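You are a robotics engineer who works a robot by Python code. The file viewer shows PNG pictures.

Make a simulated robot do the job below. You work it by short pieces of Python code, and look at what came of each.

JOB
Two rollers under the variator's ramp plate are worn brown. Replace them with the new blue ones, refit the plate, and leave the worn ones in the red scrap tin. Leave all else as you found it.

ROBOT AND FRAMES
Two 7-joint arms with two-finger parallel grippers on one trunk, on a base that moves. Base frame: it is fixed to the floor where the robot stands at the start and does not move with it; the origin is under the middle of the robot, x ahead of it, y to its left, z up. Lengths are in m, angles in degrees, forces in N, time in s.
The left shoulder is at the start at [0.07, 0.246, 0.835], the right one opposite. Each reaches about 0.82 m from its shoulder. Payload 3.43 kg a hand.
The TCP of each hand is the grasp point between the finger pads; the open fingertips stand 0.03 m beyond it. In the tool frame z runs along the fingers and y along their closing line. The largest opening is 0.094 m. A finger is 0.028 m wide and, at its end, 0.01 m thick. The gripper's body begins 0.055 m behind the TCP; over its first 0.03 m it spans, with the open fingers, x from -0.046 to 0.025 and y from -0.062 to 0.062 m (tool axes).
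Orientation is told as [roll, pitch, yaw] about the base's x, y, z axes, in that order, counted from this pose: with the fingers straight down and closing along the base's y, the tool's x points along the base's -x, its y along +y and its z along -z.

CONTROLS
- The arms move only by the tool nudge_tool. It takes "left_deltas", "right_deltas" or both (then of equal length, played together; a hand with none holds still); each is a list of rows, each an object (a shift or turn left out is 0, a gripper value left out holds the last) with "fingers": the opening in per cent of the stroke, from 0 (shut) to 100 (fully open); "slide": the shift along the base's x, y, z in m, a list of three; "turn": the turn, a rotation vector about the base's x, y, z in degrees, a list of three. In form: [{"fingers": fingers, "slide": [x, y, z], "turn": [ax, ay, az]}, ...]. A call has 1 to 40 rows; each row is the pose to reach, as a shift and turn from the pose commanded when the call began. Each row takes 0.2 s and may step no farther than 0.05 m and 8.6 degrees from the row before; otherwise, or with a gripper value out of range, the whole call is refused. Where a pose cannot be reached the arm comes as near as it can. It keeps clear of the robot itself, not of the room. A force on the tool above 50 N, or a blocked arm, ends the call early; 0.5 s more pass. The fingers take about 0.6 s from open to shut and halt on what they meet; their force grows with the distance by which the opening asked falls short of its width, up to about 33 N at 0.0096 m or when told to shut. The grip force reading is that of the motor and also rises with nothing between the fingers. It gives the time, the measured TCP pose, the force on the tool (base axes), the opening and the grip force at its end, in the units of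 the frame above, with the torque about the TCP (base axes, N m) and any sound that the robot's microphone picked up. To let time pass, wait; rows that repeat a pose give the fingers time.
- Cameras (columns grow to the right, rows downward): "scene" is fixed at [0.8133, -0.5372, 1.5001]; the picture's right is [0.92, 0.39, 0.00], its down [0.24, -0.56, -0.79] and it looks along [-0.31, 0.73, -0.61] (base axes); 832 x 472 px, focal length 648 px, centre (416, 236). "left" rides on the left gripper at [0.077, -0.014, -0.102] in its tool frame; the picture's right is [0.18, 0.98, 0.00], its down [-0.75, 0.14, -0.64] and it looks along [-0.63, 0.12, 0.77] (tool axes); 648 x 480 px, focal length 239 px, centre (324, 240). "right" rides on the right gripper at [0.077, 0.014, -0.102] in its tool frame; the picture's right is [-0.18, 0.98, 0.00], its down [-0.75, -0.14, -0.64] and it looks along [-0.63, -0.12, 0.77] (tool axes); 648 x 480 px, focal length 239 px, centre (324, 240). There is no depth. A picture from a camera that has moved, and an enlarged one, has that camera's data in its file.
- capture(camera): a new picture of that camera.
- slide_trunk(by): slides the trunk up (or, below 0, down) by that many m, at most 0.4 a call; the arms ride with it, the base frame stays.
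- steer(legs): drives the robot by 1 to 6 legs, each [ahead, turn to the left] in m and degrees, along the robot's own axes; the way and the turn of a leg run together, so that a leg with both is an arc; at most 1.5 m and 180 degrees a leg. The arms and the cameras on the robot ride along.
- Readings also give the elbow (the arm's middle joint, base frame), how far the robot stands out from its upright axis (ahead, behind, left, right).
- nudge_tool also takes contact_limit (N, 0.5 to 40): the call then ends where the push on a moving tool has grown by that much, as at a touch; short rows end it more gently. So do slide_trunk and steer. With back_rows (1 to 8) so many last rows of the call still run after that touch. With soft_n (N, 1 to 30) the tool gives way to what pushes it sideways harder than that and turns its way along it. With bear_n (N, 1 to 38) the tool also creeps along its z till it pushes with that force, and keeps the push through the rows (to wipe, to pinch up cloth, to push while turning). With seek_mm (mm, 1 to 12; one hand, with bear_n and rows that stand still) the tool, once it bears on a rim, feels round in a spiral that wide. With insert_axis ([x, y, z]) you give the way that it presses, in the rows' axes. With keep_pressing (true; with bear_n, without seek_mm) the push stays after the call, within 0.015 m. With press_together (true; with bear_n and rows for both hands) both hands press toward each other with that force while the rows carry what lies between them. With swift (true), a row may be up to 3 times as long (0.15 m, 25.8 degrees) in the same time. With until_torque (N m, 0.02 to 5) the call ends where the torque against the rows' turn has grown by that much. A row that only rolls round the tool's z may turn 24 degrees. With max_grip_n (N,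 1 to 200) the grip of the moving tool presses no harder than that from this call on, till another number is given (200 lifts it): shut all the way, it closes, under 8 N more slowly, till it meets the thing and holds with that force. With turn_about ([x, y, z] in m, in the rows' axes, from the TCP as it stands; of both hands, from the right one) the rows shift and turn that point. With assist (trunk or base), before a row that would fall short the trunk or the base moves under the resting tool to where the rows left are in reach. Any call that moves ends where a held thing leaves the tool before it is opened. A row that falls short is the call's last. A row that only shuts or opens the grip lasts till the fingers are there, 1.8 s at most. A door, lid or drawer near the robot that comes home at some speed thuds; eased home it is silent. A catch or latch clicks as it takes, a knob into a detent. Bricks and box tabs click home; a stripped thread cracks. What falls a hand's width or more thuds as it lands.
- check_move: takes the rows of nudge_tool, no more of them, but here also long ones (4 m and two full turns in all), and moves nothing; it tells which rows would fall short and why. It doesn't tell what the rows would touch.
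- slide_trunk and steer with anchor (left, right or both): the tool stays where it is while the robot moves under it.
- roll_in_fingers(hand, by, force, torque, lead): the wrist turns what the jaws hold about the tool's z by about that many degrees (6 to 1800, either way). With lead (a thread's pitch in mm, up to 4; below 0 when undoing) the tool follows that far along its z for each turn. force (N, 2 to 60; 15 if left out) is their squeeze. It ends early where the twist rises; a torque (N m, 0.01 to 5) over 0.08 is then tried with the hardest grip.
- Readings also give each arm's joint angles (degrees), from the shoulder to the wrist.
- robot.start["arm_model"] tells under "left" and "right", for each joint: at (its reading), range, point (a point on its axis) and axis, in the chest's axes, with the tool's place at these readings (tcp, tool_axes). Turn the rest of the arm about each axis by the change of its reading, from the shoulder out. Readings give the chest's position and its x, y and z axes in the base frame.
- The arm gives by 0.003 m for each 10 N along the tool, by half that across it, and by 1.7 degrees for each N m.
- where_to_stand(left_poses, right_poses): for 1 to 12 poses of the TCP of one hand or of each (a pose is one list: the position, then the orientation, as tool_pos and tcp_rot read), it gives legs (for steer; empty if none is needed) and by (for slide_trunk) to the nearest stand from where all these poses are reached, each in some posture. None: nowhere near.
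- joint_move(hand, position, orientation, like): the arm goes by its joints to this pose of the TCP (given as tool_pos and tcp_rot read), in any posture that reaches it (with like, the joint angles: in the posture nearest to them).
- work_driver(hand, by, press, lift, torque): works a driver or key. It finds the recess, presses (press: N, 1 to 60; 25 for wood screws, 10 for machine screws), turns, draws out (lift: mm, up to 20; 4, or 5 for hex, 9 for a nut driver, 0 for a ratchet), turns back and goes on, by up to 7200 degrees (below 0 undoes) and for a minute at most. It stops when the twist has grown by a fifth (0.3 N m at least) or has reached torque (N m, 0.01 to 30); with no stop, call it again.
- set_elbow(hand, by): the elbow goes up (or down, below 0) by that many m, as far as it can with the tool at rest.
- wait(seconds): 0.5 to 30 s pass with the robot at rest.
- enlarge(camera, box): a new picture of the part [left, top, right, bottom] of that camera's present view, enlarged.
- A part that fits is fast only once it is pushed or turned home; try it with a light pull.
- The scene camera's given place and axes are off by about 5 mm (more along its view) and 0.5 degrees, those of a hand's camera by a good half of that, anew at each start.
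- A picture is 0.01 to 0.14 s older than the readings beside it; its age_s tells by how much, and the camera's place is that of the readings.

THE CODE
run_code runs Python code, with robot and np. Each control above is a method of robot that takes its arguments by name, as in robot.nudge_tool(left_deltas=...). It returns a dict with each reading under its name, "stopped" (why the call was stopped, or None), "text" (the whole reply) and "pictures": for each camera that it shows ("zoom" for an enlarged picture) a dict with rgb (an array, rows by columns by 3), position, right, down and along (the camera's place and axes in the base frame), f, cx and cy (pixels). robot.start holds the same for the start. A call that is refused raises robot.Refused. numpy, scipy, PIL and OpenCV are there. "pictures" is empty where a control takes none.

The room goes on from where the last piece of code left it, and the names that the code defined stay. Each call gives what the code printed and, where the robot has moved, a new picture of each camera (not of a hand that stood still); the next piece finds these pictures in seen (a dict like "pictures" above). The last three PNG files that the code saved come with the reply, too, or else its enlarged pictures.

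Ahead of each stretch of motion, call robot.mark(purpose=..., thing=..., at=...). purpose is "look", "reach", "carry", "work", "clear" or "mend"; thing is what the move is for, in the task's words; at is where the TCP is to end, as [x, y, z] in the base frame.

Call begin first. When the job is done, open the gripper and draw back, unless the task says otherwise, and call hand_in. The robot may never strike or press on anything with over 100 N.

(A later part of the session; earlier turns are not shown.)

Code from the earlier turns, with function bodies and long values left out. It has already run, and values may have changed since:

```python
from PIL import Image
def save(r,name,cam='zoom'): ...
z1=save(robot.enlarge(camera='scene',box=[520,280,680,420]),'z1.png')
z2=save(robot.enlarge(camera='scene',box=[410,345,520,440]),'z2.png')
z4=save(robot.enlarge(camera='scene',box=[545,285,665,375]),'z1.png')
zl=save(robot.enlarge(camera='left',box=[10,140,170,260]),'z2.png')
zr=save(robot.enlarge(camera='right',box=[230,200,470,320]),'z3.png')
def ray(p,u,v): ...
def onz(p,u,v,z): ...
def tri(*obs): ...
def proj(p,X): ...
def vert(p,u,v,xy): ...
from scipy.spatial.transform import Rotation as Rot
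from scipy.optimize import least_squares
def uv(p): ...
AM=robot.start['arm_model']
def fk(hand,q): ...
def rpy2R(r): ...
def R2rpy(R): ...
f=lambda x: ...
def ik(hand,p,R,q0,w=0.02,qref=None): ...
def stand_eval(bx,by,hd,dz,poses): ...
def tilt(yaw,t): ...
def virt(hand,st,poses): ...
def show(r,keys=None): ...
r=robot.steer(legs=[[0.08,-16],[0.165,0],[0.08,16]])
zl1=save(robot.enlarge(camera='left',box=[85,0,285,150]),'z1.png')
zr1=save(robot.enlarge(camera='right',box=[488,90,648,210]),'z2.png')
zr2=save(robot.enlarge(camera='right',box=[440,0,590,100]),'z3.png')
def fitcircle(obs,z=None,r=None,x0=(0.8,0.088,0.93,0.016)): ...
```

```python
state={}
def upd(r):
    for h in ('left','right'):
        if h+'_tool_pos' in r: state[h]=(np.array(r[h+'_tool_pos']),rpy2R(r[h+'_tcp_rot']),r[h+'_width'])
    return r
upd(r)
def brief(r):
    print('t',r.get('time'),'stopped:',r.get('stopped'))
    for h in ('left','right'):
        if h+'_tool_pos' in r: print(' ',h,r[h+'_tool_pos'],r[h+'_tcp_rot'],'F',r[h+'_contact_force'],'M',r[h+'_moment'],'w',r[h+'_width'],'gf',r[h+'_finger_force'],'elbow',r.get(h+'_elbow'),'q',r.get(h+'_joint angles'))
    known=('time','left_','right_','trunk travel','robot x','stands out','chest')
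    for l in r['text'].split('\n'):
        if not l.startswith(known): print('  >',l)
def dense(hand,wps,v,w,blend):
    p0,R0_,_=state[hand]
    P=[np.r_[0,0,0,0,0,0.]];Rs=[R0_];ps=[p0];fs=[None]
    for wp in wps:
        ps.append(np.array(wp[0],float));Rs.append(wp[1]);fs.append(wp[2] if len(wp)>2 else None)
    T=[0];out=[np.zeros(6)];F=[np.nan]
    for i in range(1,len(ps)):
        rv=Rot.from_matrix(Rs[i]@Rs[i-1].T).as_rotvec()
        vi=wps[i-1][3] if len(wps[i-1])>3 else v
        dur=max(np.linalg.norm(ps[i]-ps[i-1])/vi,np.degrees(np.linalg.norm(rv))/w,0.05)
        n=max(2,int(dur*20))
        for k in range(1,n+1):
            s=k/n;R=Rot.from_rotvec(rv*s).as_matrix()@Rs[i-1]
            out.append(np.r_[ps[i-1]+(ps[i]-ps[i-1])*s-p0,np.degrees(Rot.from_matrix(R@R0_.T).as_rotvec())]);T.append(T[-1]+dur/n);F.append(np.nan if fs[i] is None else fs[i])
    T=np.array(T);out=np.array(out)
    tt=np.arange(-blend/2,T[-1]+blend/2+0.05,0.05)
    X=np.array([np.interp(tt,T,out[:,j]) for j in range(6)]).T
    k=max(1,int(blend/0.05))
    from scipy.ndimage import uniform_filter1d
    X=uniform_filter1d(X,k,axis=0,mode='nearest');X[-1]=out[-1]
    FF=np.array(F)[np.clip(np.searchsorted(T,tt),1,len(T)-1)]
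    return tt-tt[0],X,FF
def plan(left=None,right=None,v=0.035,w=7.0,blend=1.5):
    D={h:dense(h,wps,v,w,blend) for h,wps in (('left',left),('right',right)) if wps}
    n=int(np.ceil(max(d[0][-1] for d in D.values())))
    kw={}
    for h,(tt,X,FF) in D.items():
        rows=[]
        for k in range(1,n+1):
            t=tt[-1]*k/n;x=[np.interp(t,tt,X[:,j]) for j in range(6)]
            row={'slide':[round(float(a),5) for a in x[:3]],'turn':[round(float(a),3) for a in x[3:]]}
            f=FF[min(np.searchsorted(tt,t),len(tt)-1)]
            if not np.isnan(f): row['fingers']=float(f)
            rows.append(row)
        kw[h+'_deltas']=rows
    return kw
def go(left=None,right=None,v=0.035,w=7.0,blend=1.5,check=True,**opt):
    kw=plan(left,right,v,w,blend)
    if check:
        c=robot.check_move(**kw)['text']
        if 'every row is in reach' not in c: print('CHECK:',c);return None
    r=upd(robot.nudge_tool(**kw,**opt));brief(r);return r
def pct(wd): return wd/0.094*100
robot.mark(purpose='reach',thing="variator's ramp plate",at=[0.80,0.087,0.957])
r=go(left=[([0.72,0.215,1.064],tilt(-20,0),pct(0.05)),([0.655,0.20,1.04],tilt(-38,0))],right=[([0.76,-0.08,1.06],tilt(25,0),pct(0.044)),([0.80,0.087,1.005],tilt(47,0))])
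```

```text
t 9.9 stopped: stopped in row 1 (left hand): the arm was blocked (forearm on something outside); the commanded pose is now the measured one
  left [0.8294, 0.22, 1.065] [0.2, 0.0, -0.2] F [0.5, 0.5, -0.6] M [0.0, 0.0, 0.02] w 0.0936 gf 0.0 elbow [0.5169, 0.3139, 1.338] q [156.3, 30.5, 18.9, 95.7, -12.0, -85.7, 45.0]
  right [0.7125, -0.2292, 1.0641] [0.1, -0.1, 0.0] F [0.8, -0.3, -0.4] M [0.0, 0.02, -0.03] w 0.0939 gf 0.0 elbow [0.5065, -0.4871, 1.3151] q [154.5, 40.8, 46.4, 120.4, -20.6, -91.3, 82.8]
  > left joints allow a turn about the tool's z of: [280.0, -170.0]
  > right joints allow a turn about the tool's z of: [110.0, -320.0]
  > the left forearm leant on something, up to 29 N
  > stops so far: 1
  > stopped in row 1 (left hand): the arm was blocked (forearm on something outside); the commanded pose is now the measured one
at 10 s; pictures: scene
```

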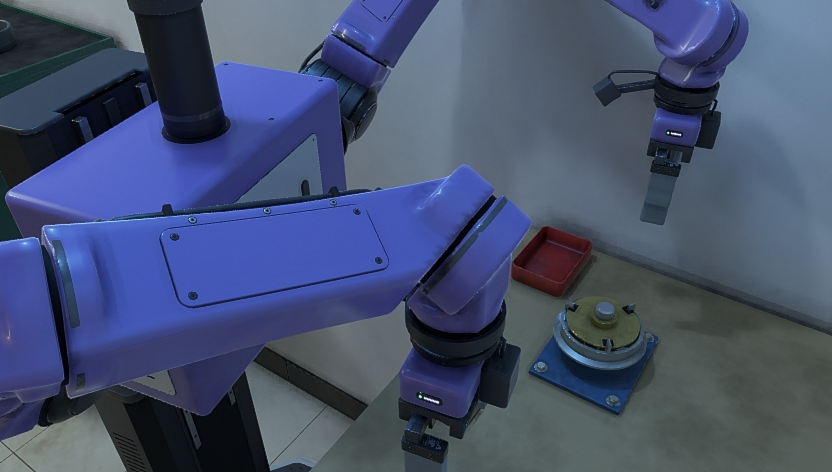

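```python
last_r=r
def chest(r): return np.array(r['chest position']),np.array(r['chest axes']).T
def jac(hand,q):
    p,R,_=fk(hand,q);J=np.zeros((6,7))
    for i in range(7):
        dq=np.array(q,float);dq[i]+=0.01
        p2,R2,_=fk(hand,dq);J[:3,i]=(p2-p)/np.radians(0.01);J[3:,i]=Rot.from_matrix(R2@R.T).as_rotvec()/np.radians(0.01)
    return p,R,J
def sim(hand,q,wps,o,Rc=np.eye(3),verbose=True,names=None):
    q=np.array(q,float);rg=np.array(AM[hand]['range']);res=[]
    for k,wp in enumerate(wps):
        pt=Rc.T@(np.array(wp[0])-o);Rt=Rc.T@wp[1]
        p0,R0_,_=fk(hand,q);rv=Rot.from_matrix(Rt@R0_.T).as_rotvec()
        n=int(max(np.linalg.norm(pt-p0)/0.015,np.degrees(np.linalg.norm(rv))/4))+1
        vmax=-1;mmin=999
        for s in range(1,n+1):
            pp=p0+(pt-p0)*s/n;RR=Rot.from_rotvec(rv*s/n).as_matrix()@R0_
            for it in range(2):
                p,R,J=jac(hand,q);e=np.r_[pp-p,Rot.from_matrix(RR@R.T).as_rotvec()]
                q=q+np.degrees(J.T@np.linalg.solve(J@J.T+1e-5*np.eye(6),e))
            el=Rc@fk(hand,q)[2][3]+o;vmax=max(vmax,uv(el)[1]);mmin=min(mmin,np.minimum(q-rg[:,0],rg[:,1]-q).min())
        if verbose: print('  ',np.round(wp[0],3),'q',q.round(0),'elbow',el.round(2),'vmax',vmax,'margin',round(mmin))
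        res.append((vmax,mmin))
    return q,res
qL0=[159.9,3.4,-4.3,95.7,19.2,-75.5,16.8]
print('failed call');sim('left',qL0,[([0.72,0.215,1.064],tilt(-20,0)),([0.655,0.20,1.04],tilt(-38,0))],np.array([0.3207,-0.0682,1.1132]))
LP=[([0.8294,0.22,1.065],tilt(0,0)),([0.70,0.23,0.97],tilt(-43,0)),([0.823,0.066,1.0],tilt(-43,0)),([0.823,0.066,0.935],tilt(-43,0)),([0.823,0.066,1.0],tilt(-43,0)),([0.705,0.244,0.91],tilt(-10,0)),
    ([0.77,0.08,1.0],tilt(17,0)),([0.66,-0.066,0.95],tilt(-40,45)),([0.66,-0.066,0.89],tilt(-40,45)),([0.66,-0.066,0.89],tilt(-40,-45)),([0.66,-0.066,0.9],tilt(50,0))]
for dz in (0,0.06,0.12):
    print(dz);sim('left',qL0,LP,np.array([0.3207,-0.0682,1.1132+dz]))
```

```text
failed call
   [0.72  0.215 1.064] q [180.   8.  -3. 121.  10. -70.   1.] elbow [0.42 0.22 1.4 ] vmax 0.296 margin -10
   [0.655 0.2   1.04 ] q [191.  12.  -2. 136.   3. -65. -11.] elbow [0.37 0.24 1.4 ] vmax 0.307 margin -21
0
   [0.829 0.22  1.065] q [160.   3.  -4.  96.  19. -75.  17.] elbow [0.52 0.2  1.38] vmax 0.294 margin 10
   [0.7  0.23 0.97] q [173.  15.  -5. 131.  -8. -50. -22.] elbow [0.45 0.26 1.39] vmax 0.339 margin -3
   [0.823 0.066 1.   ] q [152.  -1.  17.  99.   9. -65.  -4.] elbow [0.55 0.17 1.36] vmax 0.335 margin -2
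   [0.823 0.066 0.935] q [146.  -3.  16. 100.   5. -54.  -7.] elbow [0.58 0.16 1.34] vmax 0.27 margin 19
   [0.823 0.066 1.   ] q [152.  -1.  17.  99.   9. -65.  -4.] elbow [0.55 0.17 1.36] vmax 0.27 margin 18
   [0.705 0.244 0.91 ] q [161.   8. -10. 130.   0. -35.  -6.] elbow [0.51 0.22 1.37] vmax 0.32 margin 9
   [0.77 0.08 1.  ] q [165. -12.  10. 112.  28. -60.  38.] elbow [0.49 0.11 1.38] vmax 0.311 margin 5
   [ 0.66  -0.066  0.95 ] q [ 140.  -27.   33.   86.   35. -113.   41.] elbow [0.57 0.03 1.29] vmax 0.205 margin -4
   [ 0.66  -0.066  0.89 ] q [ 131.  -30.   29.   84.   30. -105.   37.] elbow [0.59 0.02 1.25] vmax 0.144 margin -7
   [ 0.66  -0.066  0.89 ] q [161. -22.  40. 145. -11.  45.  -6.] elbow [0.49 0.05 1.35] vmax 0.173 margin -6
   [ 0.66  -0.066  0.9  ] q [178. -40.  36. 120.  60. -49.  69.] elbow [ 0.42 -0.02  1.32] vmax 0.148 margin -17
0.06
   [0.829 0.22  1.065] q [155.   3.  -4. 100.  16. -64.  13.] elbow [0.54 0.2  1.42] vmax 0.299 margin 11
   [0.7  0.23 0.97] q [162.  14.  -6. 131. -12. -36. -25.] elbow [0.5  0.25 1.43] vmax 0.343 margin 8
   [0.823 0.066 1.   ] q [146.  -2.  16. 100.   4. -55.  -7.] elbow [0.58 0.16 1.4 ] vmax 0.338 margin 9
   [0.823 0.066 0.935] q [138.  -4.  15. 100.   1. -45.  -9.] elbow [0.61 0.15 1.37] vmax 0.268 margin 19
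   [0.823 0.066 1.   ] q [146.  -2.  16. 100.   4. -55.  -7.] elbow [0.58 0.16 1.4 ] vmax 0.269 margin 19
   [0.705 0.244 0.91 ] q [149.   9.  -9. 128.  -2. -24.  -9.] elbow [0.56 0.23 1.4 ] vmax 0.333 margin 16
   [0.77 0.08 1.  ] q [157. -13.  10. 114.  25. -49.  34.] elbow [0.53 0.11 1.42] vmax 0.323 margin 10
   [ 0.66  -0.066  0.95 ] q [ 131.  -29.   30.   84.   30. -105.   37.] elbow [0.59 0.02 1.31] vmax 0.206 margin -6
   [ 0.66  -0.066  0.89 ] q [121. -33.  25.  79.  26. -99.  35.] elbow [0.61 0.01 1.27] vmax 0.136 margin -10
   [ 0.66  -0.066  0.89 ] q [149. -35.  35. 140. -14.  57.  -6.] elbow [ 0.53 -0.    1.36] vmax 0.149 margin -12
   [ 0.66  -0.066  0.9  ] q [169. -47.  34. 118.  68. -42.  60.] elbow [ 0.45 -0.05  1.35] vmax 0.126 margin -24
0.12
   [0.829 0.22  1.065] q [148.   4.  -4. 102.  13. -54.  10.] elbow [0.57 0.2  1.46] vmax 0.306 margin 11
   [0.7  0.23 0.97] q [150.  12.  -6. 130. -16. -24. -28.] elbow [0.56 0.24 1.46] vmax 0.347 margin 14
   [0.823 0.066 1.   ] q [138.  -4.  15. 100.   1. -46.  -9.] elbow [0.6  0.15 1.43] vmax 0.34 margin 16
   [0.823 0.066 0.935] q [129.  -6.  13.  97.  -2. -38. -10.] elbow [0.63 0.14 1.39] vmax 0.265 margin 17
   [0.823 0.066 1.   ] q [138.  -4.  15. 100.   1. -46.  -9.] elbow [0.6  0.15 1.43] vmax 0.266 margin 17
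   [0.705 0.244 0.91 ] q [137.  10.  -8. 124.  -4. -14. -12.] elbow [0.61 0.23 1.42] vmax 0.346 margin 20
   [0.77 0.08 1.  ] q [148. -15.   9. 113.  24. -39.  30.] elbow [0.56 0.1  1.45] vmax 0.335 margin 8
   [ 0.66  -0.066  0.95 ] q [121. -33.  25.  79.  26. -99.  35.] elbow [0.61 0.01 1.33] vmax 0.205 margin -10
   [ 0.66  -0.066  0.89 ] q [109. -35.  19.  72.  23. -95.  34.] elbow [0.62 0.   1.28] vmax 0.129 margin -12
   [ 0.66  -0.066  0.89 ] q [135. -44.  27. 132. -15.  65.  -7.] elbow [ 0.55 -0.03  1.36] vmax 0.13 margin -21
   [ 0.66  -0.066  0.9  ] q [158. -54.  29. 114.  76. -37.  51.] elbow [ 0.47 -0.07  1.37] vmax 0.122 margin -31
at 10 s; pictures: none, as the robot has not moved
```

```python
robot.mark(purpose='mend',thing='left elbow, away from the wall',at=[0.829,0.22,1.065])
r=upd(robot.set_elbow(hand='left',by=0.036));brief(r);print(uv(r['left_elbow']))
```

```text
t 11.0 stopped: None
  left [0.83, 0.221, 1.0649] [0.2, -0.1, -0.3] F [0.1, -0.3, -1.0] M [0.01, -0.01, -0.01] w 0.0936 gf 0.0 elbow [0.5126, 0.2421, 1.3688] q [160.0, 13.7, 4.0, 95.7, 5.9, -77.3, 27.4]
  right [0.713, -0.2275, 1.0655] [0.0, -0.1, 0.0] F [-0.4, -0.2, 0.3] M [0.02, -0.02, 0.02] w 0.0939 gf 0.2 elbow [0.5065, -0.4871, 1.3151] q [154.4, 40.8, 46.4, 120.4, -20.7, -91.2, 82.8]
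  > the left forearm leant on something, up to 9 N
  > stops so far: 1
[0.455 0.338]
at 11 s; pictures: scene
```

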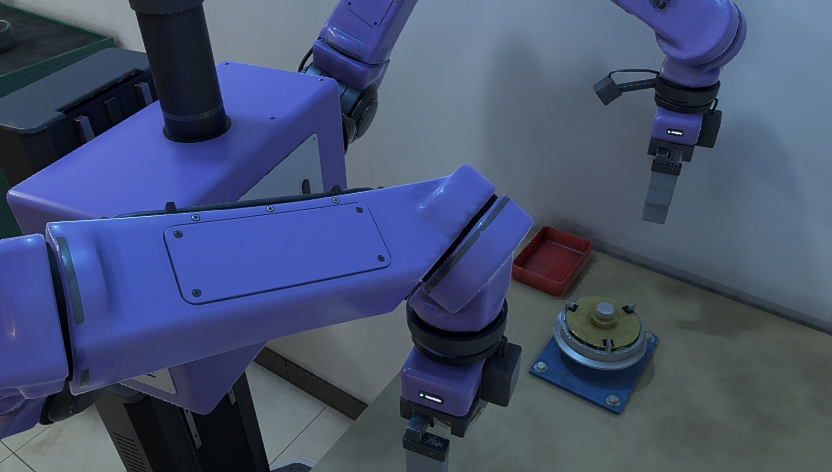

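```python
r=upd(robot.set_elbow(hand='left',by=0.02));brief(r);print(uv(r['left_elbow']))
r=upd(robot.slide_trunk(by=0.09,anchor='both'));brief(r);print(uv(r['left_elbow']),r['chest position'])
```

```text
t 12.0 stopped: None
  left [0.83, 0.2214, 1.0647] [0.2, -0.1, -0.3] F [1.2, 1.3, 0.0] M [-0.02, -0.02, 0.0] w 0.0936 gf 0.0 elbow [0.5123, 0.2126, 1.3723] q [160.2, 6.7, -1.5, 95.7, 14.6, -75.8, 20.2]
  right [0.713, -0.2271, 1.0655] [0.0, -0.1, 0.0] F [0.9, 0.7, 0.1] M [-0.01, -0.04, -0.01] w 0.0939 gf 0.0 elbow [0.5065, -0.4871, 1.3151] q [154.4, 40.8, 46.4, 120.5, -20.7, -91.2, 82.8]
  > stops so far: 1
[0.461 0.309]
t 14.0 stopped: None
  left [0.8286, 0.2209, 1.0651] [0.2, -0.1, -0.3] F [-0.5, -0.5, 0.0] M [-0.01, -0.01, -0.01] w 0.0936 gf 0.0 elbow [0.5485, 0.2112, 1.4417] q [151.9, 6.0, -2.5, 100.8, 10.3, -59.3, 14.1]
  right [0.7125, -0.2273, 1.0654] [0.0, -0.1, 0.0] F [-0.5, -0.2, 0.0] M [0.01, -0.03, 0.0] w 0.0939 gf 0.0 elbow [0.5433, -0.4904, 1.3789] q [144.9, 40.5, 42.6, 126.1, -37.4, -77.1, 83.2]
  > stops so far: 1
[0.496 0.315] [0.3193, -0.0687, 1.2031]
at 14 s; pictures: scene
```

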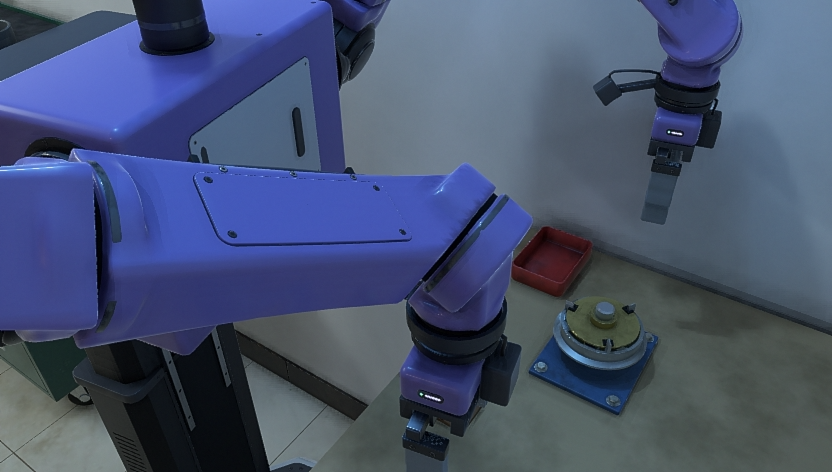

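```python
last_r=r
def simnow(hand,wps):
    o,Rc=chest(last_r);return sim(hand,last_r[hand+'_joint angles'],wps,o,Rc)
simnow('left',[([0.75,0.225,1.0],tilt(-20,0)),([0.70,0.235,0.95],tilt(-40,0))])
print()
simnow('left',[([0.75,0.225,1.0],tilt(-20,0)),([0.705,0.235,0.96],tilt(-40,12))])
print()
simnow('right',[([0.76,-0.08,1.06],tilt(25,0)),([0.80,0.087,1.005],tilt(47,0)),([0.80,0.087,0.957],tilt(47,0))]);
```

```text
[0.75  0.225 1.   ] q [155.  11.  -3. 120.  -4. -40.  -5.] elbow [0.54 0.23 1.45] vmax 0.335 margin 15
   [0.7   0.235 0.95 ] q [152.  15.  -6. 129. -20. -27. -21.] elbow [0.54 0.25 1.44] vmax 0.357 margin 15

   [0.75  0.225 1.   ] q [155.  11.  -3. 120.  -4. -40.  -5.] elbow [0.54 0.23 1.45] vmax 0.335 margin 15
   [0.705 0.235 0.96 ] q [149.   8.  -2. 123. -13. -43. -14.] elbow [0.56 0.22 1.43] vmax 0.334 margin 16

   [ 0.76 -0.08  1.06] q [127.  15.  59. 102. -33. -79.  67.] elbow [ 0.63 -0.37  1.36] vmax -0.236 margin 20
   [0.8   0.087 1.005] q [107. -17.  65.  58. -33. -89.  46.] elbow [ 0.65 -0.2   1.27] vmax -0.073 margin 6
   [0.8   0.087 0.957] q [102. -18.  62.  57. -37. -84.  45.] elbow [ 0.65 -0.2   1.24] vmax -0.067 margin 5
at 14 s; pictures: none, as the robot has not moved
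```

```python
def go(left=None,right=None,v=0.035,w=7.0,blend=1.5,check=True,minmargin=9,vlim=0.385,**opt):
    global last_r
    kw=plan(left,right,v,w,blend)
    if left:
        o,Rc=chest(last_r);q,res=sim('left',last_r['left_joint angles'],left,o,Rc,verbose=False)
        vm=max(a for a,b in res);mm=min(b for a,b in res)
        if vm>vlim or mm<minmargin: print('LEFT SIM refuses',vm,mm,q.round(0));return None
    if check:
        c=robot.check_move(**kw)['text']
        if 'every row is in reach' not in c: print('CHECK:',c);return None
    r=upd(robot.nudge_tool(**kw,**opt));last_r=r;brief(r);print('  left elbow v',uv(r['left_elbow'])[1]);return r
robot.mark(purpose='reach',thing="variator's ramp plate",at=[0.80,0.087,0.957])
r=go(left=[([0.75,0.225,1.0],tilt(-20,0),pct(0.034)),([0.70,0.235,0.95],tilt(-40,0))],right=[([0.76,-0.08,1.06],tilt(25,0),pct(0.044)),([0.80,0.087,1.0],tilt(47,0))])
```

```text
t 17.0 stopped: None
  left [0.6997, 0.2354, 0.9497] [0.1, 0.0, -39.7] F [-0.1, -0.6, 0.1] M [0.0, 0.01, -0.03] w 0.0343 gf 0.1 elbow [0.5438, 0.2557, 1.439] q [152.3, 14.8, -6.4, 129.6, -19.7, -26.5, -21.1]
  right [0.7996, 0.0871, 1.0007] [0.1, 0.2, 47.3] F [0.3, 0.6, 0.1] M [-0.01, 0.01, 0.02] w 0.0436 gf 0.0 elbow [0.6499, -0.1991, 1.2723] q [106.9, -17.6, 63.5, 57.9, -32.5, -87.7, 45.5]
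  > left joints allow a turn about the tool's z of: [200.0, -190.0]
  > right joints allow a turn about the tool's z of: [60.0, -240.0]
  > stops so far: 1
  left elbow v 0.357
at 17 s; pictures: scene, right, left
```

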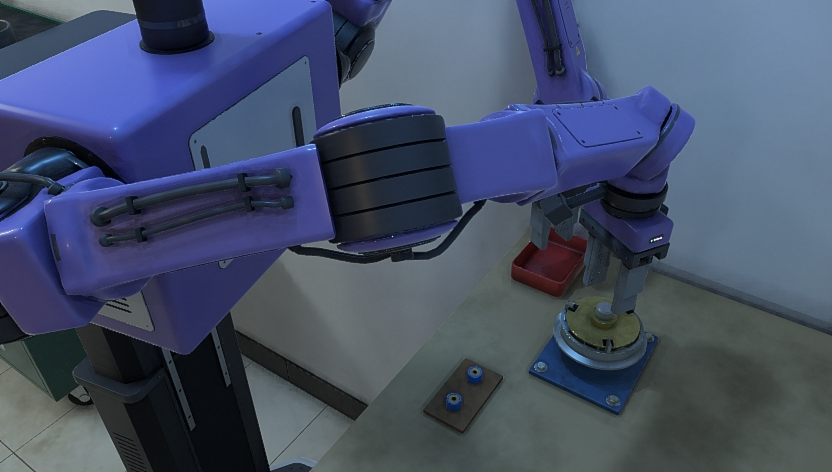

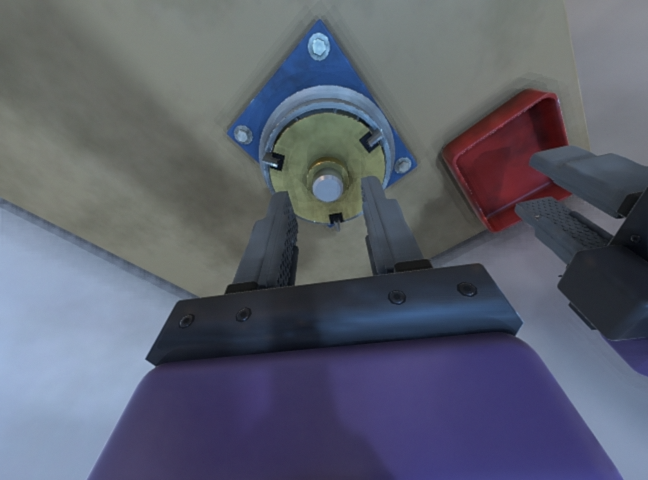

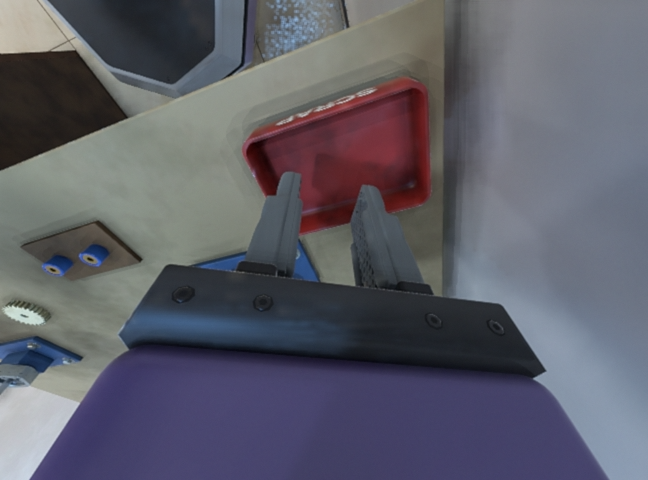

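```python
L2=seen['left'];R2=seen['right'];S2=seen['scene'];r2=last_r
zr3=save(robot.enlarge(camera='right',box=[245,105,415,235]),'z1.png')
zs3=save(robot.enlarge(camera='scene',box=[540,230,690,370]),'z2.png')
zl3=save(robot.enlarge(camera='left',box=[10,205,150,305]),'z3.png')
zr4=robot.enlarge(camera='right',box=[215,10,425,190])['pictures']['zoom']
zr5=robot.enlarge(camera='right',box=[480,120,648,260])['pictures']['zoom']
zl4=robot.enlarge(camera='left',box=[255,150,415,270])['pictures']['zoom']
```

```text
at 17 s; pictures: z1.png, z2.png, z3.png
```

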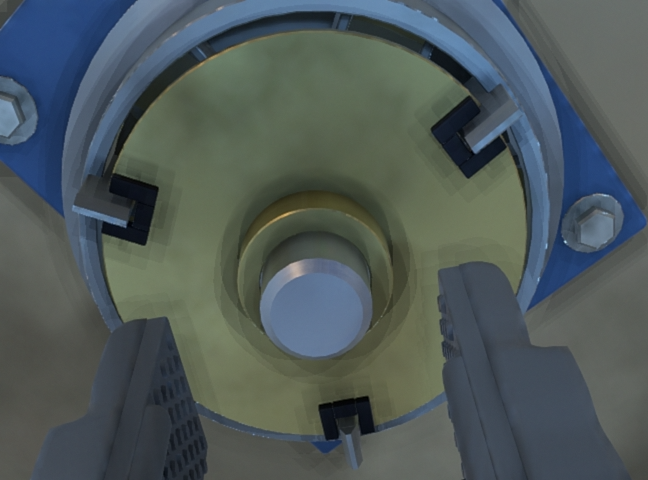

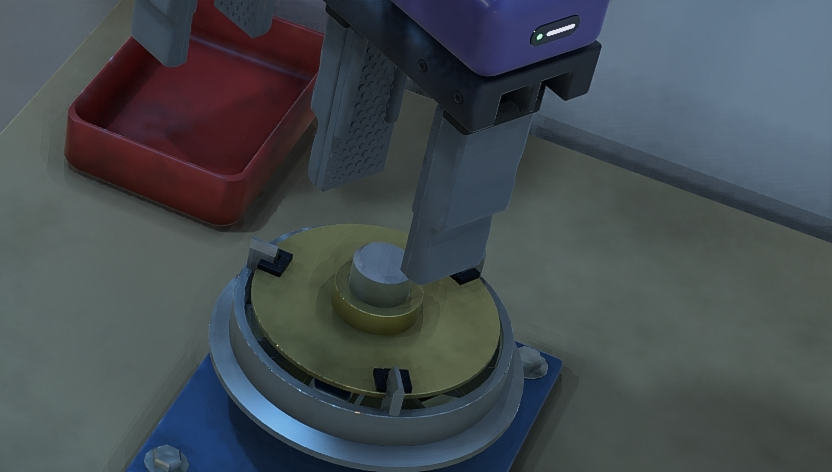

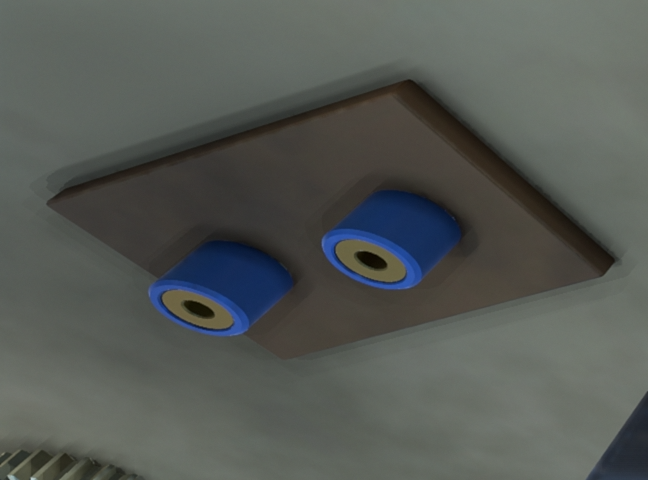

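```python
for i,z in enumerate((zr4,zr5,zl4)): Image.fromarray(z['rgb']).save(f'z{i+1}.png')
```

```text
at 17 s; pictures: z1.png, z2.png, z3.png
```

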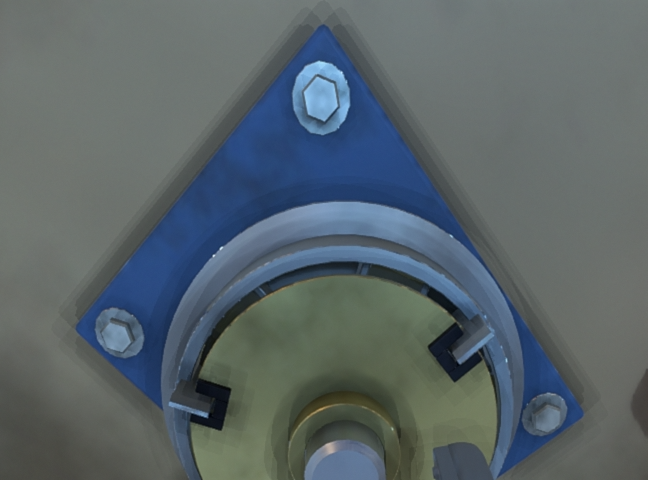

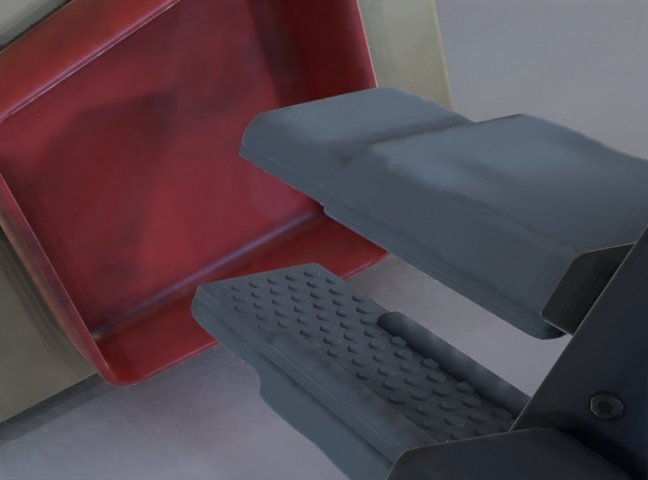

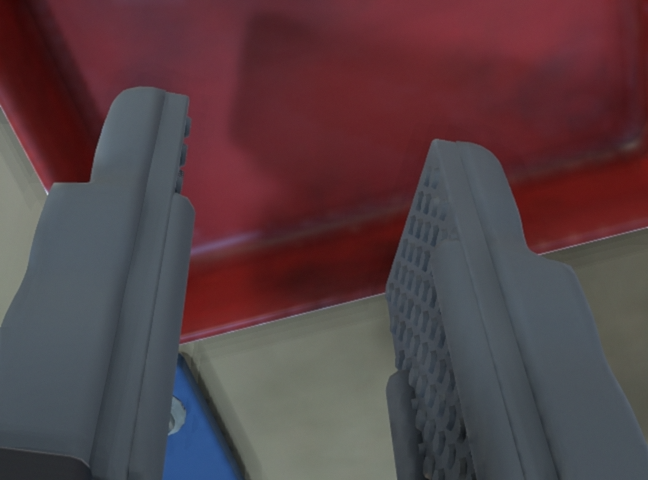

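```python
def toolR(p,hand):
    # tool rotation recovered from the nominal camera axes
    s=1 if hand=='left' else -1
    return np.array([p['right'],p['down'],p['along']]).T
CAL={'scene':np.zeros(6),'left':np.zeros(6),'right':np.zeros(6)}
def cor(p,cam,c=None):
    c=CAL[cam] if c is None else c
    M=np.array([p['right'],p['down'],p['along']],float).T
    U,_,Vt=np.linalg.svd(M);M=U@Vt
    M2=M@Rot.from_rotvec(c[3:]).as_matrix()
    q=dict(p);q['position']=np.array(p['position'])+M@c[:3];q['right'],q['down'],q['along']=M2.T
    return q
OBS={'A':[('scene',z2,361,267),('left',zl,139,210),('right',zr2,226,152),('left',zl3,199,309)],
'B':[('scene',z2,465,134),('left',zl,316,259),('right',zr2,457,156),('left',zl3,370,260)],
'shaft':[('scene',z4,418,117),('left',zl1,231,245),('right',zr3,316,314)],
'b1':[('scene',z1,218,288),('left',zl,539,417),('right',zr1,305,81),('right',zr4,321,98),('scene',z2,795,98)],
'b2':[('scene',z1,462,399),('right',zr1,123,394),('right',zr4,115,336)],
'b3':[('scene',z1,583,190),('left',zl1,538,445)],
'b4':[('left',zl1,605,128),('right',zr3,596,229)],
'c1':[('scene',z2,210,322),('left',zl,59,92),('right',zr,439,230),('left',zl3,47,203)],
'c2':[('scene',z2,419,66),('left',zl,416,195),('left',zl3,396,87)],
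'c3':[('scene',z2,605,155),('left',zl,437,318),('left',zl3,602,276),('right',zr2,447,309)],
'c4':[('scene',z2,406,428),('left',zl,116,233),('left',zl3,285,358),('right',zr2,39,301)]}
def toolpt(r,hand,x): return np.array(r[hand+'_tool_pos'])+rpy2R(r[hand+'_tcp_rot'])@np.array(x)
# fingertip inner corners: (reading, hand, sx, sy, camera, picture, u, v)
TIP=[(r2,'right',1,-1,'right',zr3,168,318),(r2,'right',1,1,'right',zr3,439,269),(r2,'left',1,-1,'left',zl4,188,96),(r2,'left',1,1,'left',zl4,435,140),
(r2,'left',1,-1,'right',zr5,240,152),(r2,'left',-1,-1,'right',zr5,0,0)][:4]
for t in TIP:
    r_,h,sx,sy,cam,p,u,v=t
    print(h,sx,sy,proj(p,toolpt(r_,h,[0.014*sx,sy*r_[h+'_width']/2,0.03])),u,v)
for sx in (1,-1):
  for sy in (1,-1):
    print(sx,sy,'L tip in right cam',proj(zr5,toolpt(r2,'left',[0.014*sx,sy*0.01715,0.03])).round(),'R tip in scene',proj(zs3,toolpt(r2,'right',[0.014*sx,sy*0.0218,0.03])).round())
def BA(verbose=True):
    names=list(OBS);X0=np.array([tri(*[(p,u,v) for c,p,u,v in OBS[n]])[0] for n in names])
    cams=['scene','left','right'];sig={'scene':[.005,.005,.008]+[np.radians(.5)]*3,'left':[.003]*3+[np.radians(.3)]*3,'right':[.003]*3+[np.radians(.3)]*3}
    def res(x):
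        c={k:x[6*i:6*i+6] for i,k in enumerate(cams)};tip=x[18:21];X=x[21:].reshape(-1,3);out=[]
        for n,P in zip(names,X):
            for cam,p,u,v in OBS[n]:
                q=cor(p,cam,c[cam]);d=np.linalg.norm(P-q['position'])
                out+=list((proj(q,P)-[u,v])/(1.5+0.0004/d*p['f']))
        for r_,h,sx,sy,cam,p,u,v in TIP:
            P=toolpt(r_,h,[tip[0]*sx,sy*(r_[h+'_width']/2+tip[1]),tip[2]]);q=cor(p,cam,c[cam]);d=np.linalg.norm(P-q['position'])
            out+=list((proj(q,P)-[u,v])/(1.5+0.0003/d*p['f']))
        for k in cams: out+=list(c[k]/sig[k])
        out+=list((tip-[0.0135,0.0005,0.0297])/0.0007)
        return np.array(out)
    s=least_squares(res,np.r_[np.zeros(18),0.0135,0.0005,0.03,X0.ravel()],x_scale=0.001)
    for i,k in enumerate(cams): CAL[k]=s.x[6*i:6*i+6]
    cov=np.linalg.inv(s.jac.T@s.jac);sd=np.sqrt(np.diag(cov))[21:].reshape(-1,3)
    PT=dict(zip(names,s.x[21:].reshape(-1,3)))
    if verbose:
        print('rms',np.sqrt((s.fun**2).mean()),'max',np.abs(s.fun).max(),'tip',s.x[18:21].round(4))
        for k in cams: print(k,(CAL[k][:3]*1000).round(1),np.degrees(CAL[k][3:]).round(2))
        for n,e in zip(names,sd): print(n,PT[n].round(4),(e*1000).round(1))
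    return PT
PT=BA()
```

```text
right 1 -1 [153.39193911 301.32531863] 168 318
right 1 1 [416.35453618 255.22504034] 439 269
left 1 -1 [185.51691493 104.86037208] 188 96
left 1 1 [410.73954875 144.68482824] 435 140
1 1 L tip in right cam [317. 247.] R tip in scene [325. 184.]
1 -1 L tip in right cam [370. 114.] R tip in scene [401. 261.]
-1 1 L tip in right cam [195. 270.] R tip in scene [388. 164.]
-1 -1 L tip in right cam [234. 143.] R tip in scene [465. 238.]
rms 0.44474113299377016 max 1.4709510572886133 tip [0.0136 0.0011 0.0297]
scene [ 1.1 -2.3 -4.6] [ 0.25 -0.09  0.5 ]
left [-2.4 -0.2  4. ] [-0.31  0.26 -0.05]
right [-3.2 -1.8 -3.2] [-0.16  0.12  0.12]
A [ 0.6579 -0.0614  0.88  ] [0.7 0.7 1.7]
B [ 0.6676 -0.0124  0.88  ] [0.7 0.7 1.7]
shaft [0.8    0.0883 0.95  ] [0.8 0.7 1.8]
b1 [0.7404 0.0362 0.873 ] [0.7 0.7 1.9]
b2 [0.8343 0.0166 0.8749] [1.  0.9 2.2]
b3 [0.8605 0.1401 0.8732] [1.1 0.9 2.4]
b4 [0.766  0.1595 0.8747] [0.8 0.8 2.5]
c1 [ 0.6261 -0.0803  0.8655] [0.8 0.8 1.8]
c2 [0.6452 0.0177 0.8648] [0.8 0.8 1.8]
c3 [0.6996 0.0065 0.866 ] [0.7 0.7 1.8]
c4 [ 0.6802 -0.0909  0.8658] [0.8 0.7 1.8]
at 17 s; pictures: none, as the robot has not moved
```

```python
cz4=cor(z4,'scene');czl1=cor(zl1,'left');czr1=cor(zr1,'right');czr3=cor(zr3,'right')
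print('hub top',fitcircle([(cz4,[(342,155),(360,188),(410,204),(460,195),(480,168),(365,118)]),(czr3,[(242,275),(262,230),(315,209),(365,228),(388,275)])]))
print('plate',fitcircle([(cz4,[(213,165),(250,255),(330,307),(500,320),(580,268),(599,215),(450,72),(360,60),(290,75)]),(czl1,[(78,100),(90,190),(200,345),(270,405),(340,423),(455,345),(464,280),(440,175),(370,70)]),(czr3,[(103,260),(150,110),(230,50),(320,31),(420,55),(524,220),(250,427),(400,420)])],x0=(0.8,0.088,0.92,0.046)))
print('hub base',[vert(cz4,408,y,PT['shaft']) for y in (187,)], fitcircle([(cz4,[(338,185),(360,219),(408,232),(455,222),(474,200)]),(czr3,[(240,250),(270,203),(315,190),(365,207),(390,245)])],r=0.0165))
print('rib top',tri((cz4,437,290),(czl1,100,272),(czr1,398,416),(czr3,100,214)))
```

```text
hub top (array([0.7998, 0.0882, 0.9362, 0.0155]), np.float64(1.47))
plate (array([0.8001, 0.0888, 0.9261, 0.045 ]), np.float64(3.24))
hub base [array([0.80078846, 0.08836575, 0.92719623])] (array([0.8   , 0.0886, 0.9278, 0.016 ]), np.float64(1.3))
rib top (array([0.8141, 0.0466, 0.936 ]), [0.0015, 0.0014, 0.0007, 0.0008])
at 17 s; pictures: none, as the robot has not moved
```

```python
r=go(right=[([0.800,0.0883,0.985],tilt(47,0),pct(0.040)),([0.800,0.0883,0.9585],tilt(47,0))],v=0.012,blend=0.5,contact_limit=5)
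zr6=save(robot.enlarge(camera='right',box=[245,125,415,255]),'z1.png')
zs6=save(robot.enlarge(camera='scene',box=[545,270,665,370]),'z2.png')
```

```text
t 19.2 stopped: None
  left [0.6997, 0.2356, 0.9498] [0.1, 0.0, -39.7] F [-0.4, 0.1, 0.1] M [-0.03, 0.02, -0.04] w 0.0343 gf 0.1 elbow [0.5431, 0.2555, 1.4354] q [153.1, 14.9, -6.4, 129.7, -19.3, -27.2, -21.0]
  right [0.8, 0.0887, 0.9584] [-0.1, -0.3, 46.7] F [-0.1, 0.1, -0.6] M [-0.02, 0.04, 0.03] w 0.0398 gf 0.1 elbow [0.6532, -0.1973, 1.2464] q [103.0, -18.8, 60.9, 56.9, -36.2, -83.3, 44.5]
  > right joints allow a turn about the tool's z of: [50.0, -230.0]
  > stops so far: 1
  left elbow v 0.357
at 19 s; pictures: scene, right, z1.png, z2.png
```

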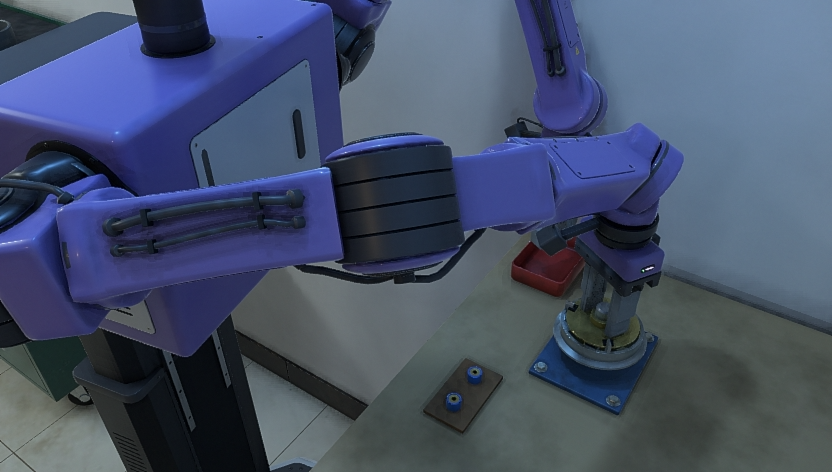

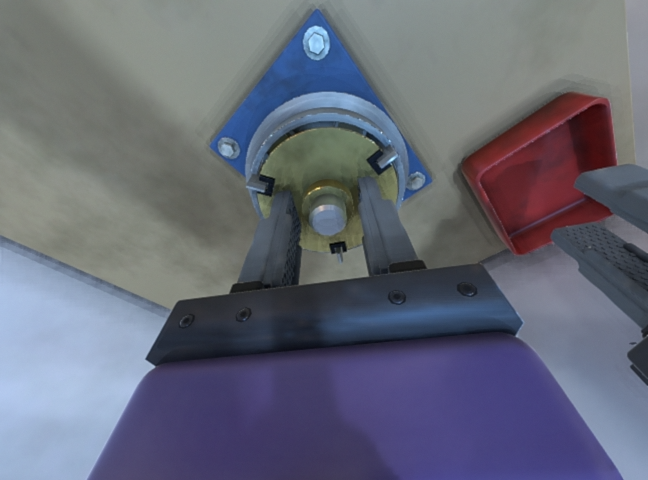

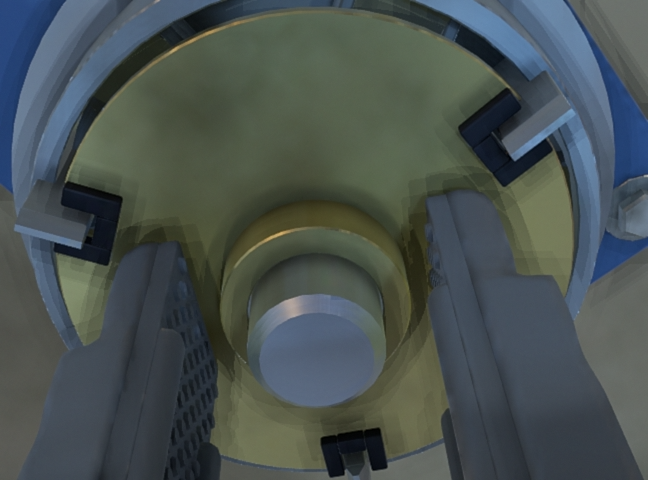

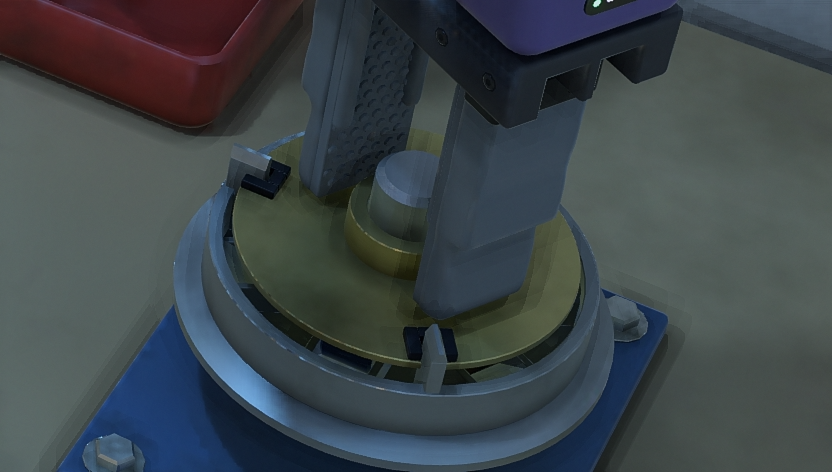

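```python
r3=last_r
OBS['shaft'].append(('right',zr6,316,360));OBS['b4'].append(('right',zr6,637,212))
TIP+=[(r3,'right',1,-1,'right',zr6,177,241),(r3,'right',1,1,'right',zr6,427,198),(r3,'right',1,1,'scene',zs6,324,197),(r2,'right',1,1,'scene',zs3,325,189),(r2,'left',-1,-1,'right',zr5,240,152),(r2,'left',-1,1,'right',zr5,197,287),(r2,'left',1,1,'right',zr5,317,263)]
PT=BA()
cz4=cor(z4,'scene');czr6=cor(zr6,'right');czr3=cor(zr3,'right')
print('hub top',fitcircle([(cz4,[(342,155),(360,188),(410,204),(460,195),(480,168),(365,118)]),(czr6,[(224,310),(250,252),(320,226),(380,252),(409,312)])]))
print('hub base', fitcircle([(cz4,[(338,185),(360,219),(408,232),(455,222),(474,200)]),(czr6,[(221,280),(255,220),(315,201),(375,219),(410,280)])],r=0.016))
```

```text
rms 0.5123159000217621 max 1.484180106821648 tip [0.014  0.0011 0.0296]
scene [ 0.4 -2.1 -4.4] [ 0.21 -0.12  0.43]
left [-2.5 -0.6  4. ] [-0.3   0.26  0.08]
right [-3.2 -2.5 -2.4] [-0.08  0.1   0.06]
A [ 0.6572 -0.0618  0.8789] [0.5 0.6 1.1]
B [ 0.6669 -0.0128  0.879 ] [0.5 0.6 1. ]
shaft [0.7996 0.0883 0.9493] [0.5 0.5 1.1]
b1 [0.7398 0.0358 0.872 ] [0.5 0.6 1.1]
b2 [0.8337 0.0163 0.8739] [0.7 0.9 1.4]
b3 [0.86   0.1401 0.8723] [0.8 0.9 1.6]
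b4 [0.7659 0.1593 0.8716] [0.5 0.7 1.7]
c1 [ 0.6254 -0.0806  0.8644] [0.7 0.8 1.1]
c2 [0.6446 0.0173 0.8637] [0.6 0.8 1.1]
c3 [0.6989 0.0061 0.865 ] [0.5 0.6 1.1]
c4 [ 0.6795 -0.0912  0.8648] [0.6 0.6 1.1]
hub top (array([0.7991, 0.0885, 0.9351, 0.0156]), np.float64(1.61))
hub base (array([0.7992, 0.0886, 0.9264, 0.016 ]), np.float64(1.45))
at 19 s; pictures: none, as the robot has not moved
```

```python
def raw(hand,rows,**opt):
    global last_r
    r=upd(robot.nudge_tool(**{hand+'_deltas':rows},**opt));last_r=r;brief(r);return r
r=raw('right',[{'slide':[-0.0004,-0.0002,-0.0008]},{'slide':[-0.0004,-0.0002,-0.0008],'fingers':0}])
rg=r
zr7=save(robot.enlarge(camera='right',box=[245,125,415,255]),'z1.png')
```

```text
t 19.9 stopped: None
  left [0.6998, 0.2355, 0.9498] [0.1, 0.0, -39.7] F [0.0, 0.0, 0.7] M [0.03, 0.0, 0.02] w 0.0343 gf 0.1 elbow [0.5431, 0.2555, 1.4354] q [153.1, 14.9, -6.4, 129.7, -19.3, -27.2, -21.0]
  right [0.7987, 0.0891, 0.9583] [-0.1, -0.3, 46.6] F [0.6, -0.5, -0.3] M [0.04, 0.02, -0.01] w 0.0305 gf 32.5 elbow [0.6522, -0.1985, 1.2471] q [103.1, -18.7, 60.9, 57.3, -36.3, -83.1, 44.6]
  > right joints allow a turn about the tool's z of: [50.0, -230.0]
  > stops so far: 1
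at 20 s; pictures: scene, right, z1.png
```

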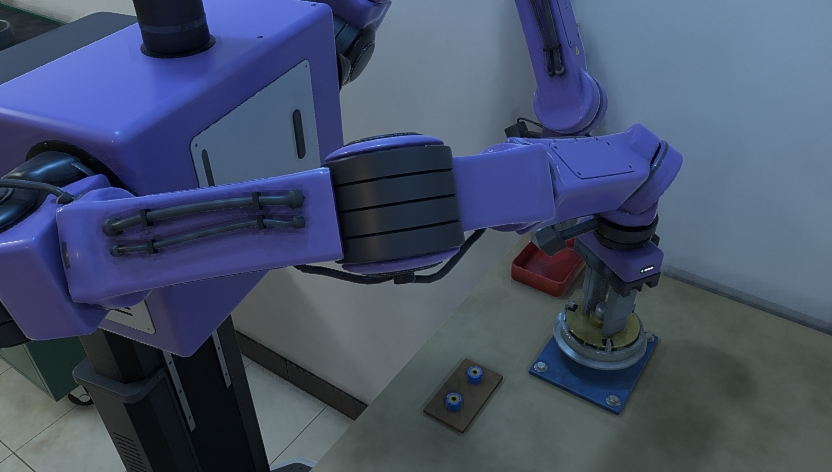

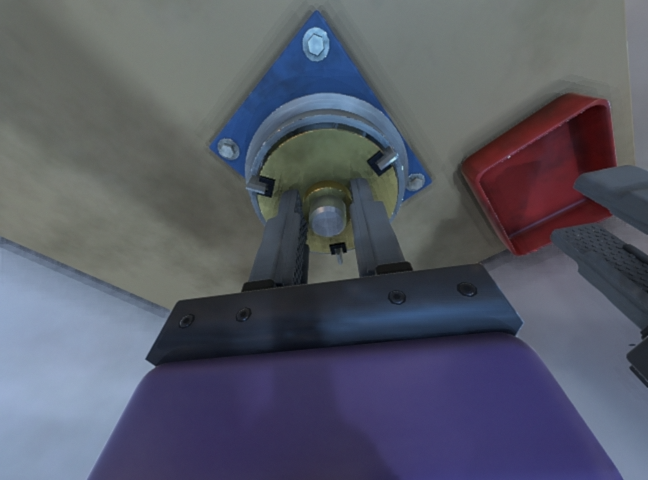

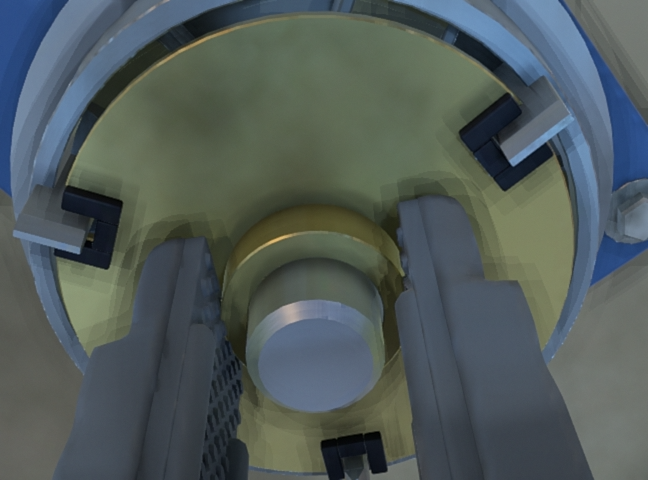

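```python
robot.mark(purpose='carry',thing="variator's ramp plate",at=[0.799,0.089,1.01])
r=raw('right',[{'slide':[0,0,z]} for z in (0.003,0.008,0.013,0.018,0.023,0.028,0.033,0.038,0.043,0.048,0.052)],contact_limit=12)
rup=r
zr8=save(robot.enlarge(camera='right',box=[245,105,415,255]),'z1.png')
zs8=save(robot.enlarge(camera='scene',box=[540,265,670,375]),'z2.png')
```

```text
t 22.6 stopped: None
  left [0.6999, 0.2355, 0.9496] [0.1, 0.0, -39.7] F [-0.6, 0.1, 0.4] M [-0.02, 0.0, 0.02] w 0.0343 gf 0.0 elbow [0.5439, 0.2546, 1.4402] q [152.4, 14.8, -6.4, 129.5, -19.6, -26.6, -21.1]
  right [0.801, 0.0887, 1.01] [-0.1, -0.3, 46.7] F [-1.2, -0.9, -0.8] M [-0.01, 0.01, -0.02] w 0.0305 gf 33.0 elbow [0.6497, -0.2067, 1.2719] q [107.5, -17.0, 64.7, 58.5, -32.9, -88.6, 46.7]
  > right joints allow a turn about the tool's z of: [60.0, -240.0]
  > stops so far: 1
at 23 s; pictures: scene, right, z1.png, z2.png
```

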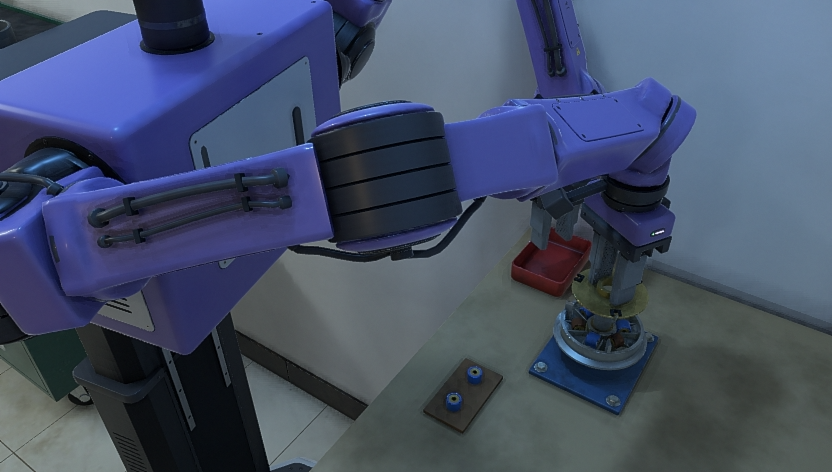

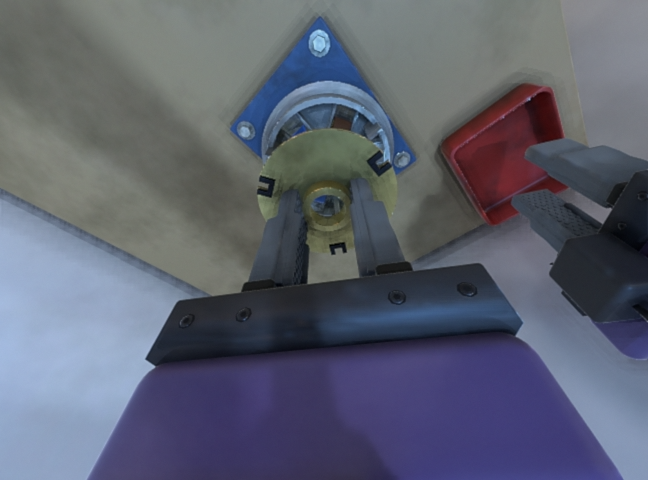

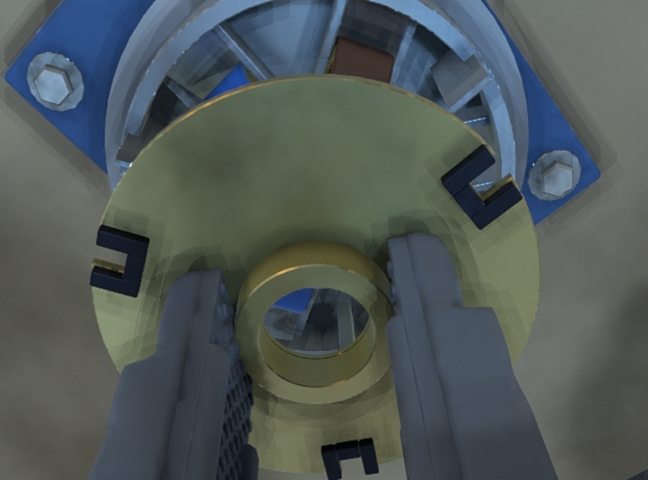

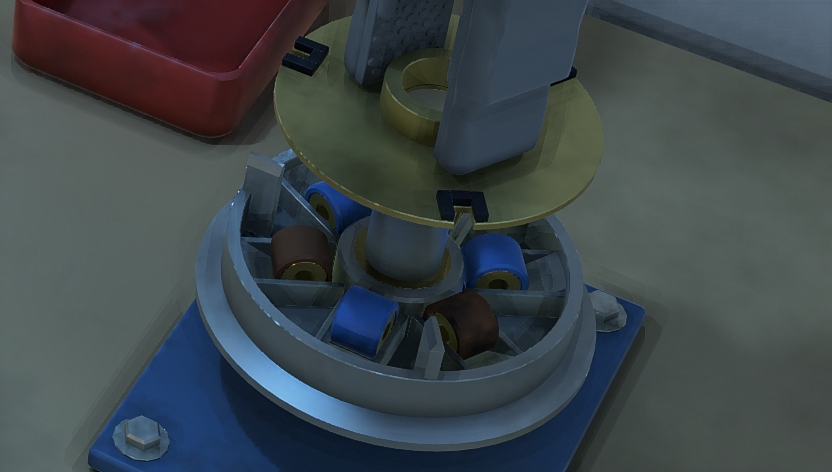

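```python
W=[([0.795,0.0,1.015],tilt(44,0)),([0.70,-0.33,1.0],tilt(20,0))]
simnow('right',W)
robot.mark(purpose='carry',thing="variator's ramp plate",at=[0.70,-0.33,1.0])
r=go(right=W,v=0.035,blend=2)
zs9=save(robot.enlarge(camera='scene',box=[550,290,655,370]),'z1.png')
```

```text
[0.795 0.    1.015] q [114.   0.  63.  81. -37. -82.  49.] elbow [ 0.66 -0.29  1.31] vmax -0.088 margin 9
   [ 0.7  -0.33  1.  ] q [143.  65.  31. 132. -57. -83.  59.] elbow [ 0.49 -0.57  1.3 ] vmax -0.168 margin 12
t 26.2 stopped: None
  left [0.6998, 0.2352, 0.9499] [0.0, -0.1, -39.5] F [0.4, -0.9, 0.1] M [-0.01, 0.0, -0.02] w 0.0343 gf 0.1 elbow [0.5437, 0.2553, 1.4377] q [152.5, 14.8, -6.4, 129.6, -19.5, -26.7, -21.1]
  right [0.6987, -0.3298, 1.0003] [0.0, 0.2, 20.0] F [-0.2, -0.1, -1.0] M [0.04, -0.05, -0.02] w 0.0305 gf 33.2 elbow [0.4936, -0.5695, 1.3003] q [143.3, 64.7, 30.5, 132.0, -56.3, -83.5, 58.6]
  > right joints allow a turn about the tool's z of: [210.0, -240.0]
  > stops so far: 1
  left elbow v 0.357
at 26 s; pictures: scene, right, z1.png
```

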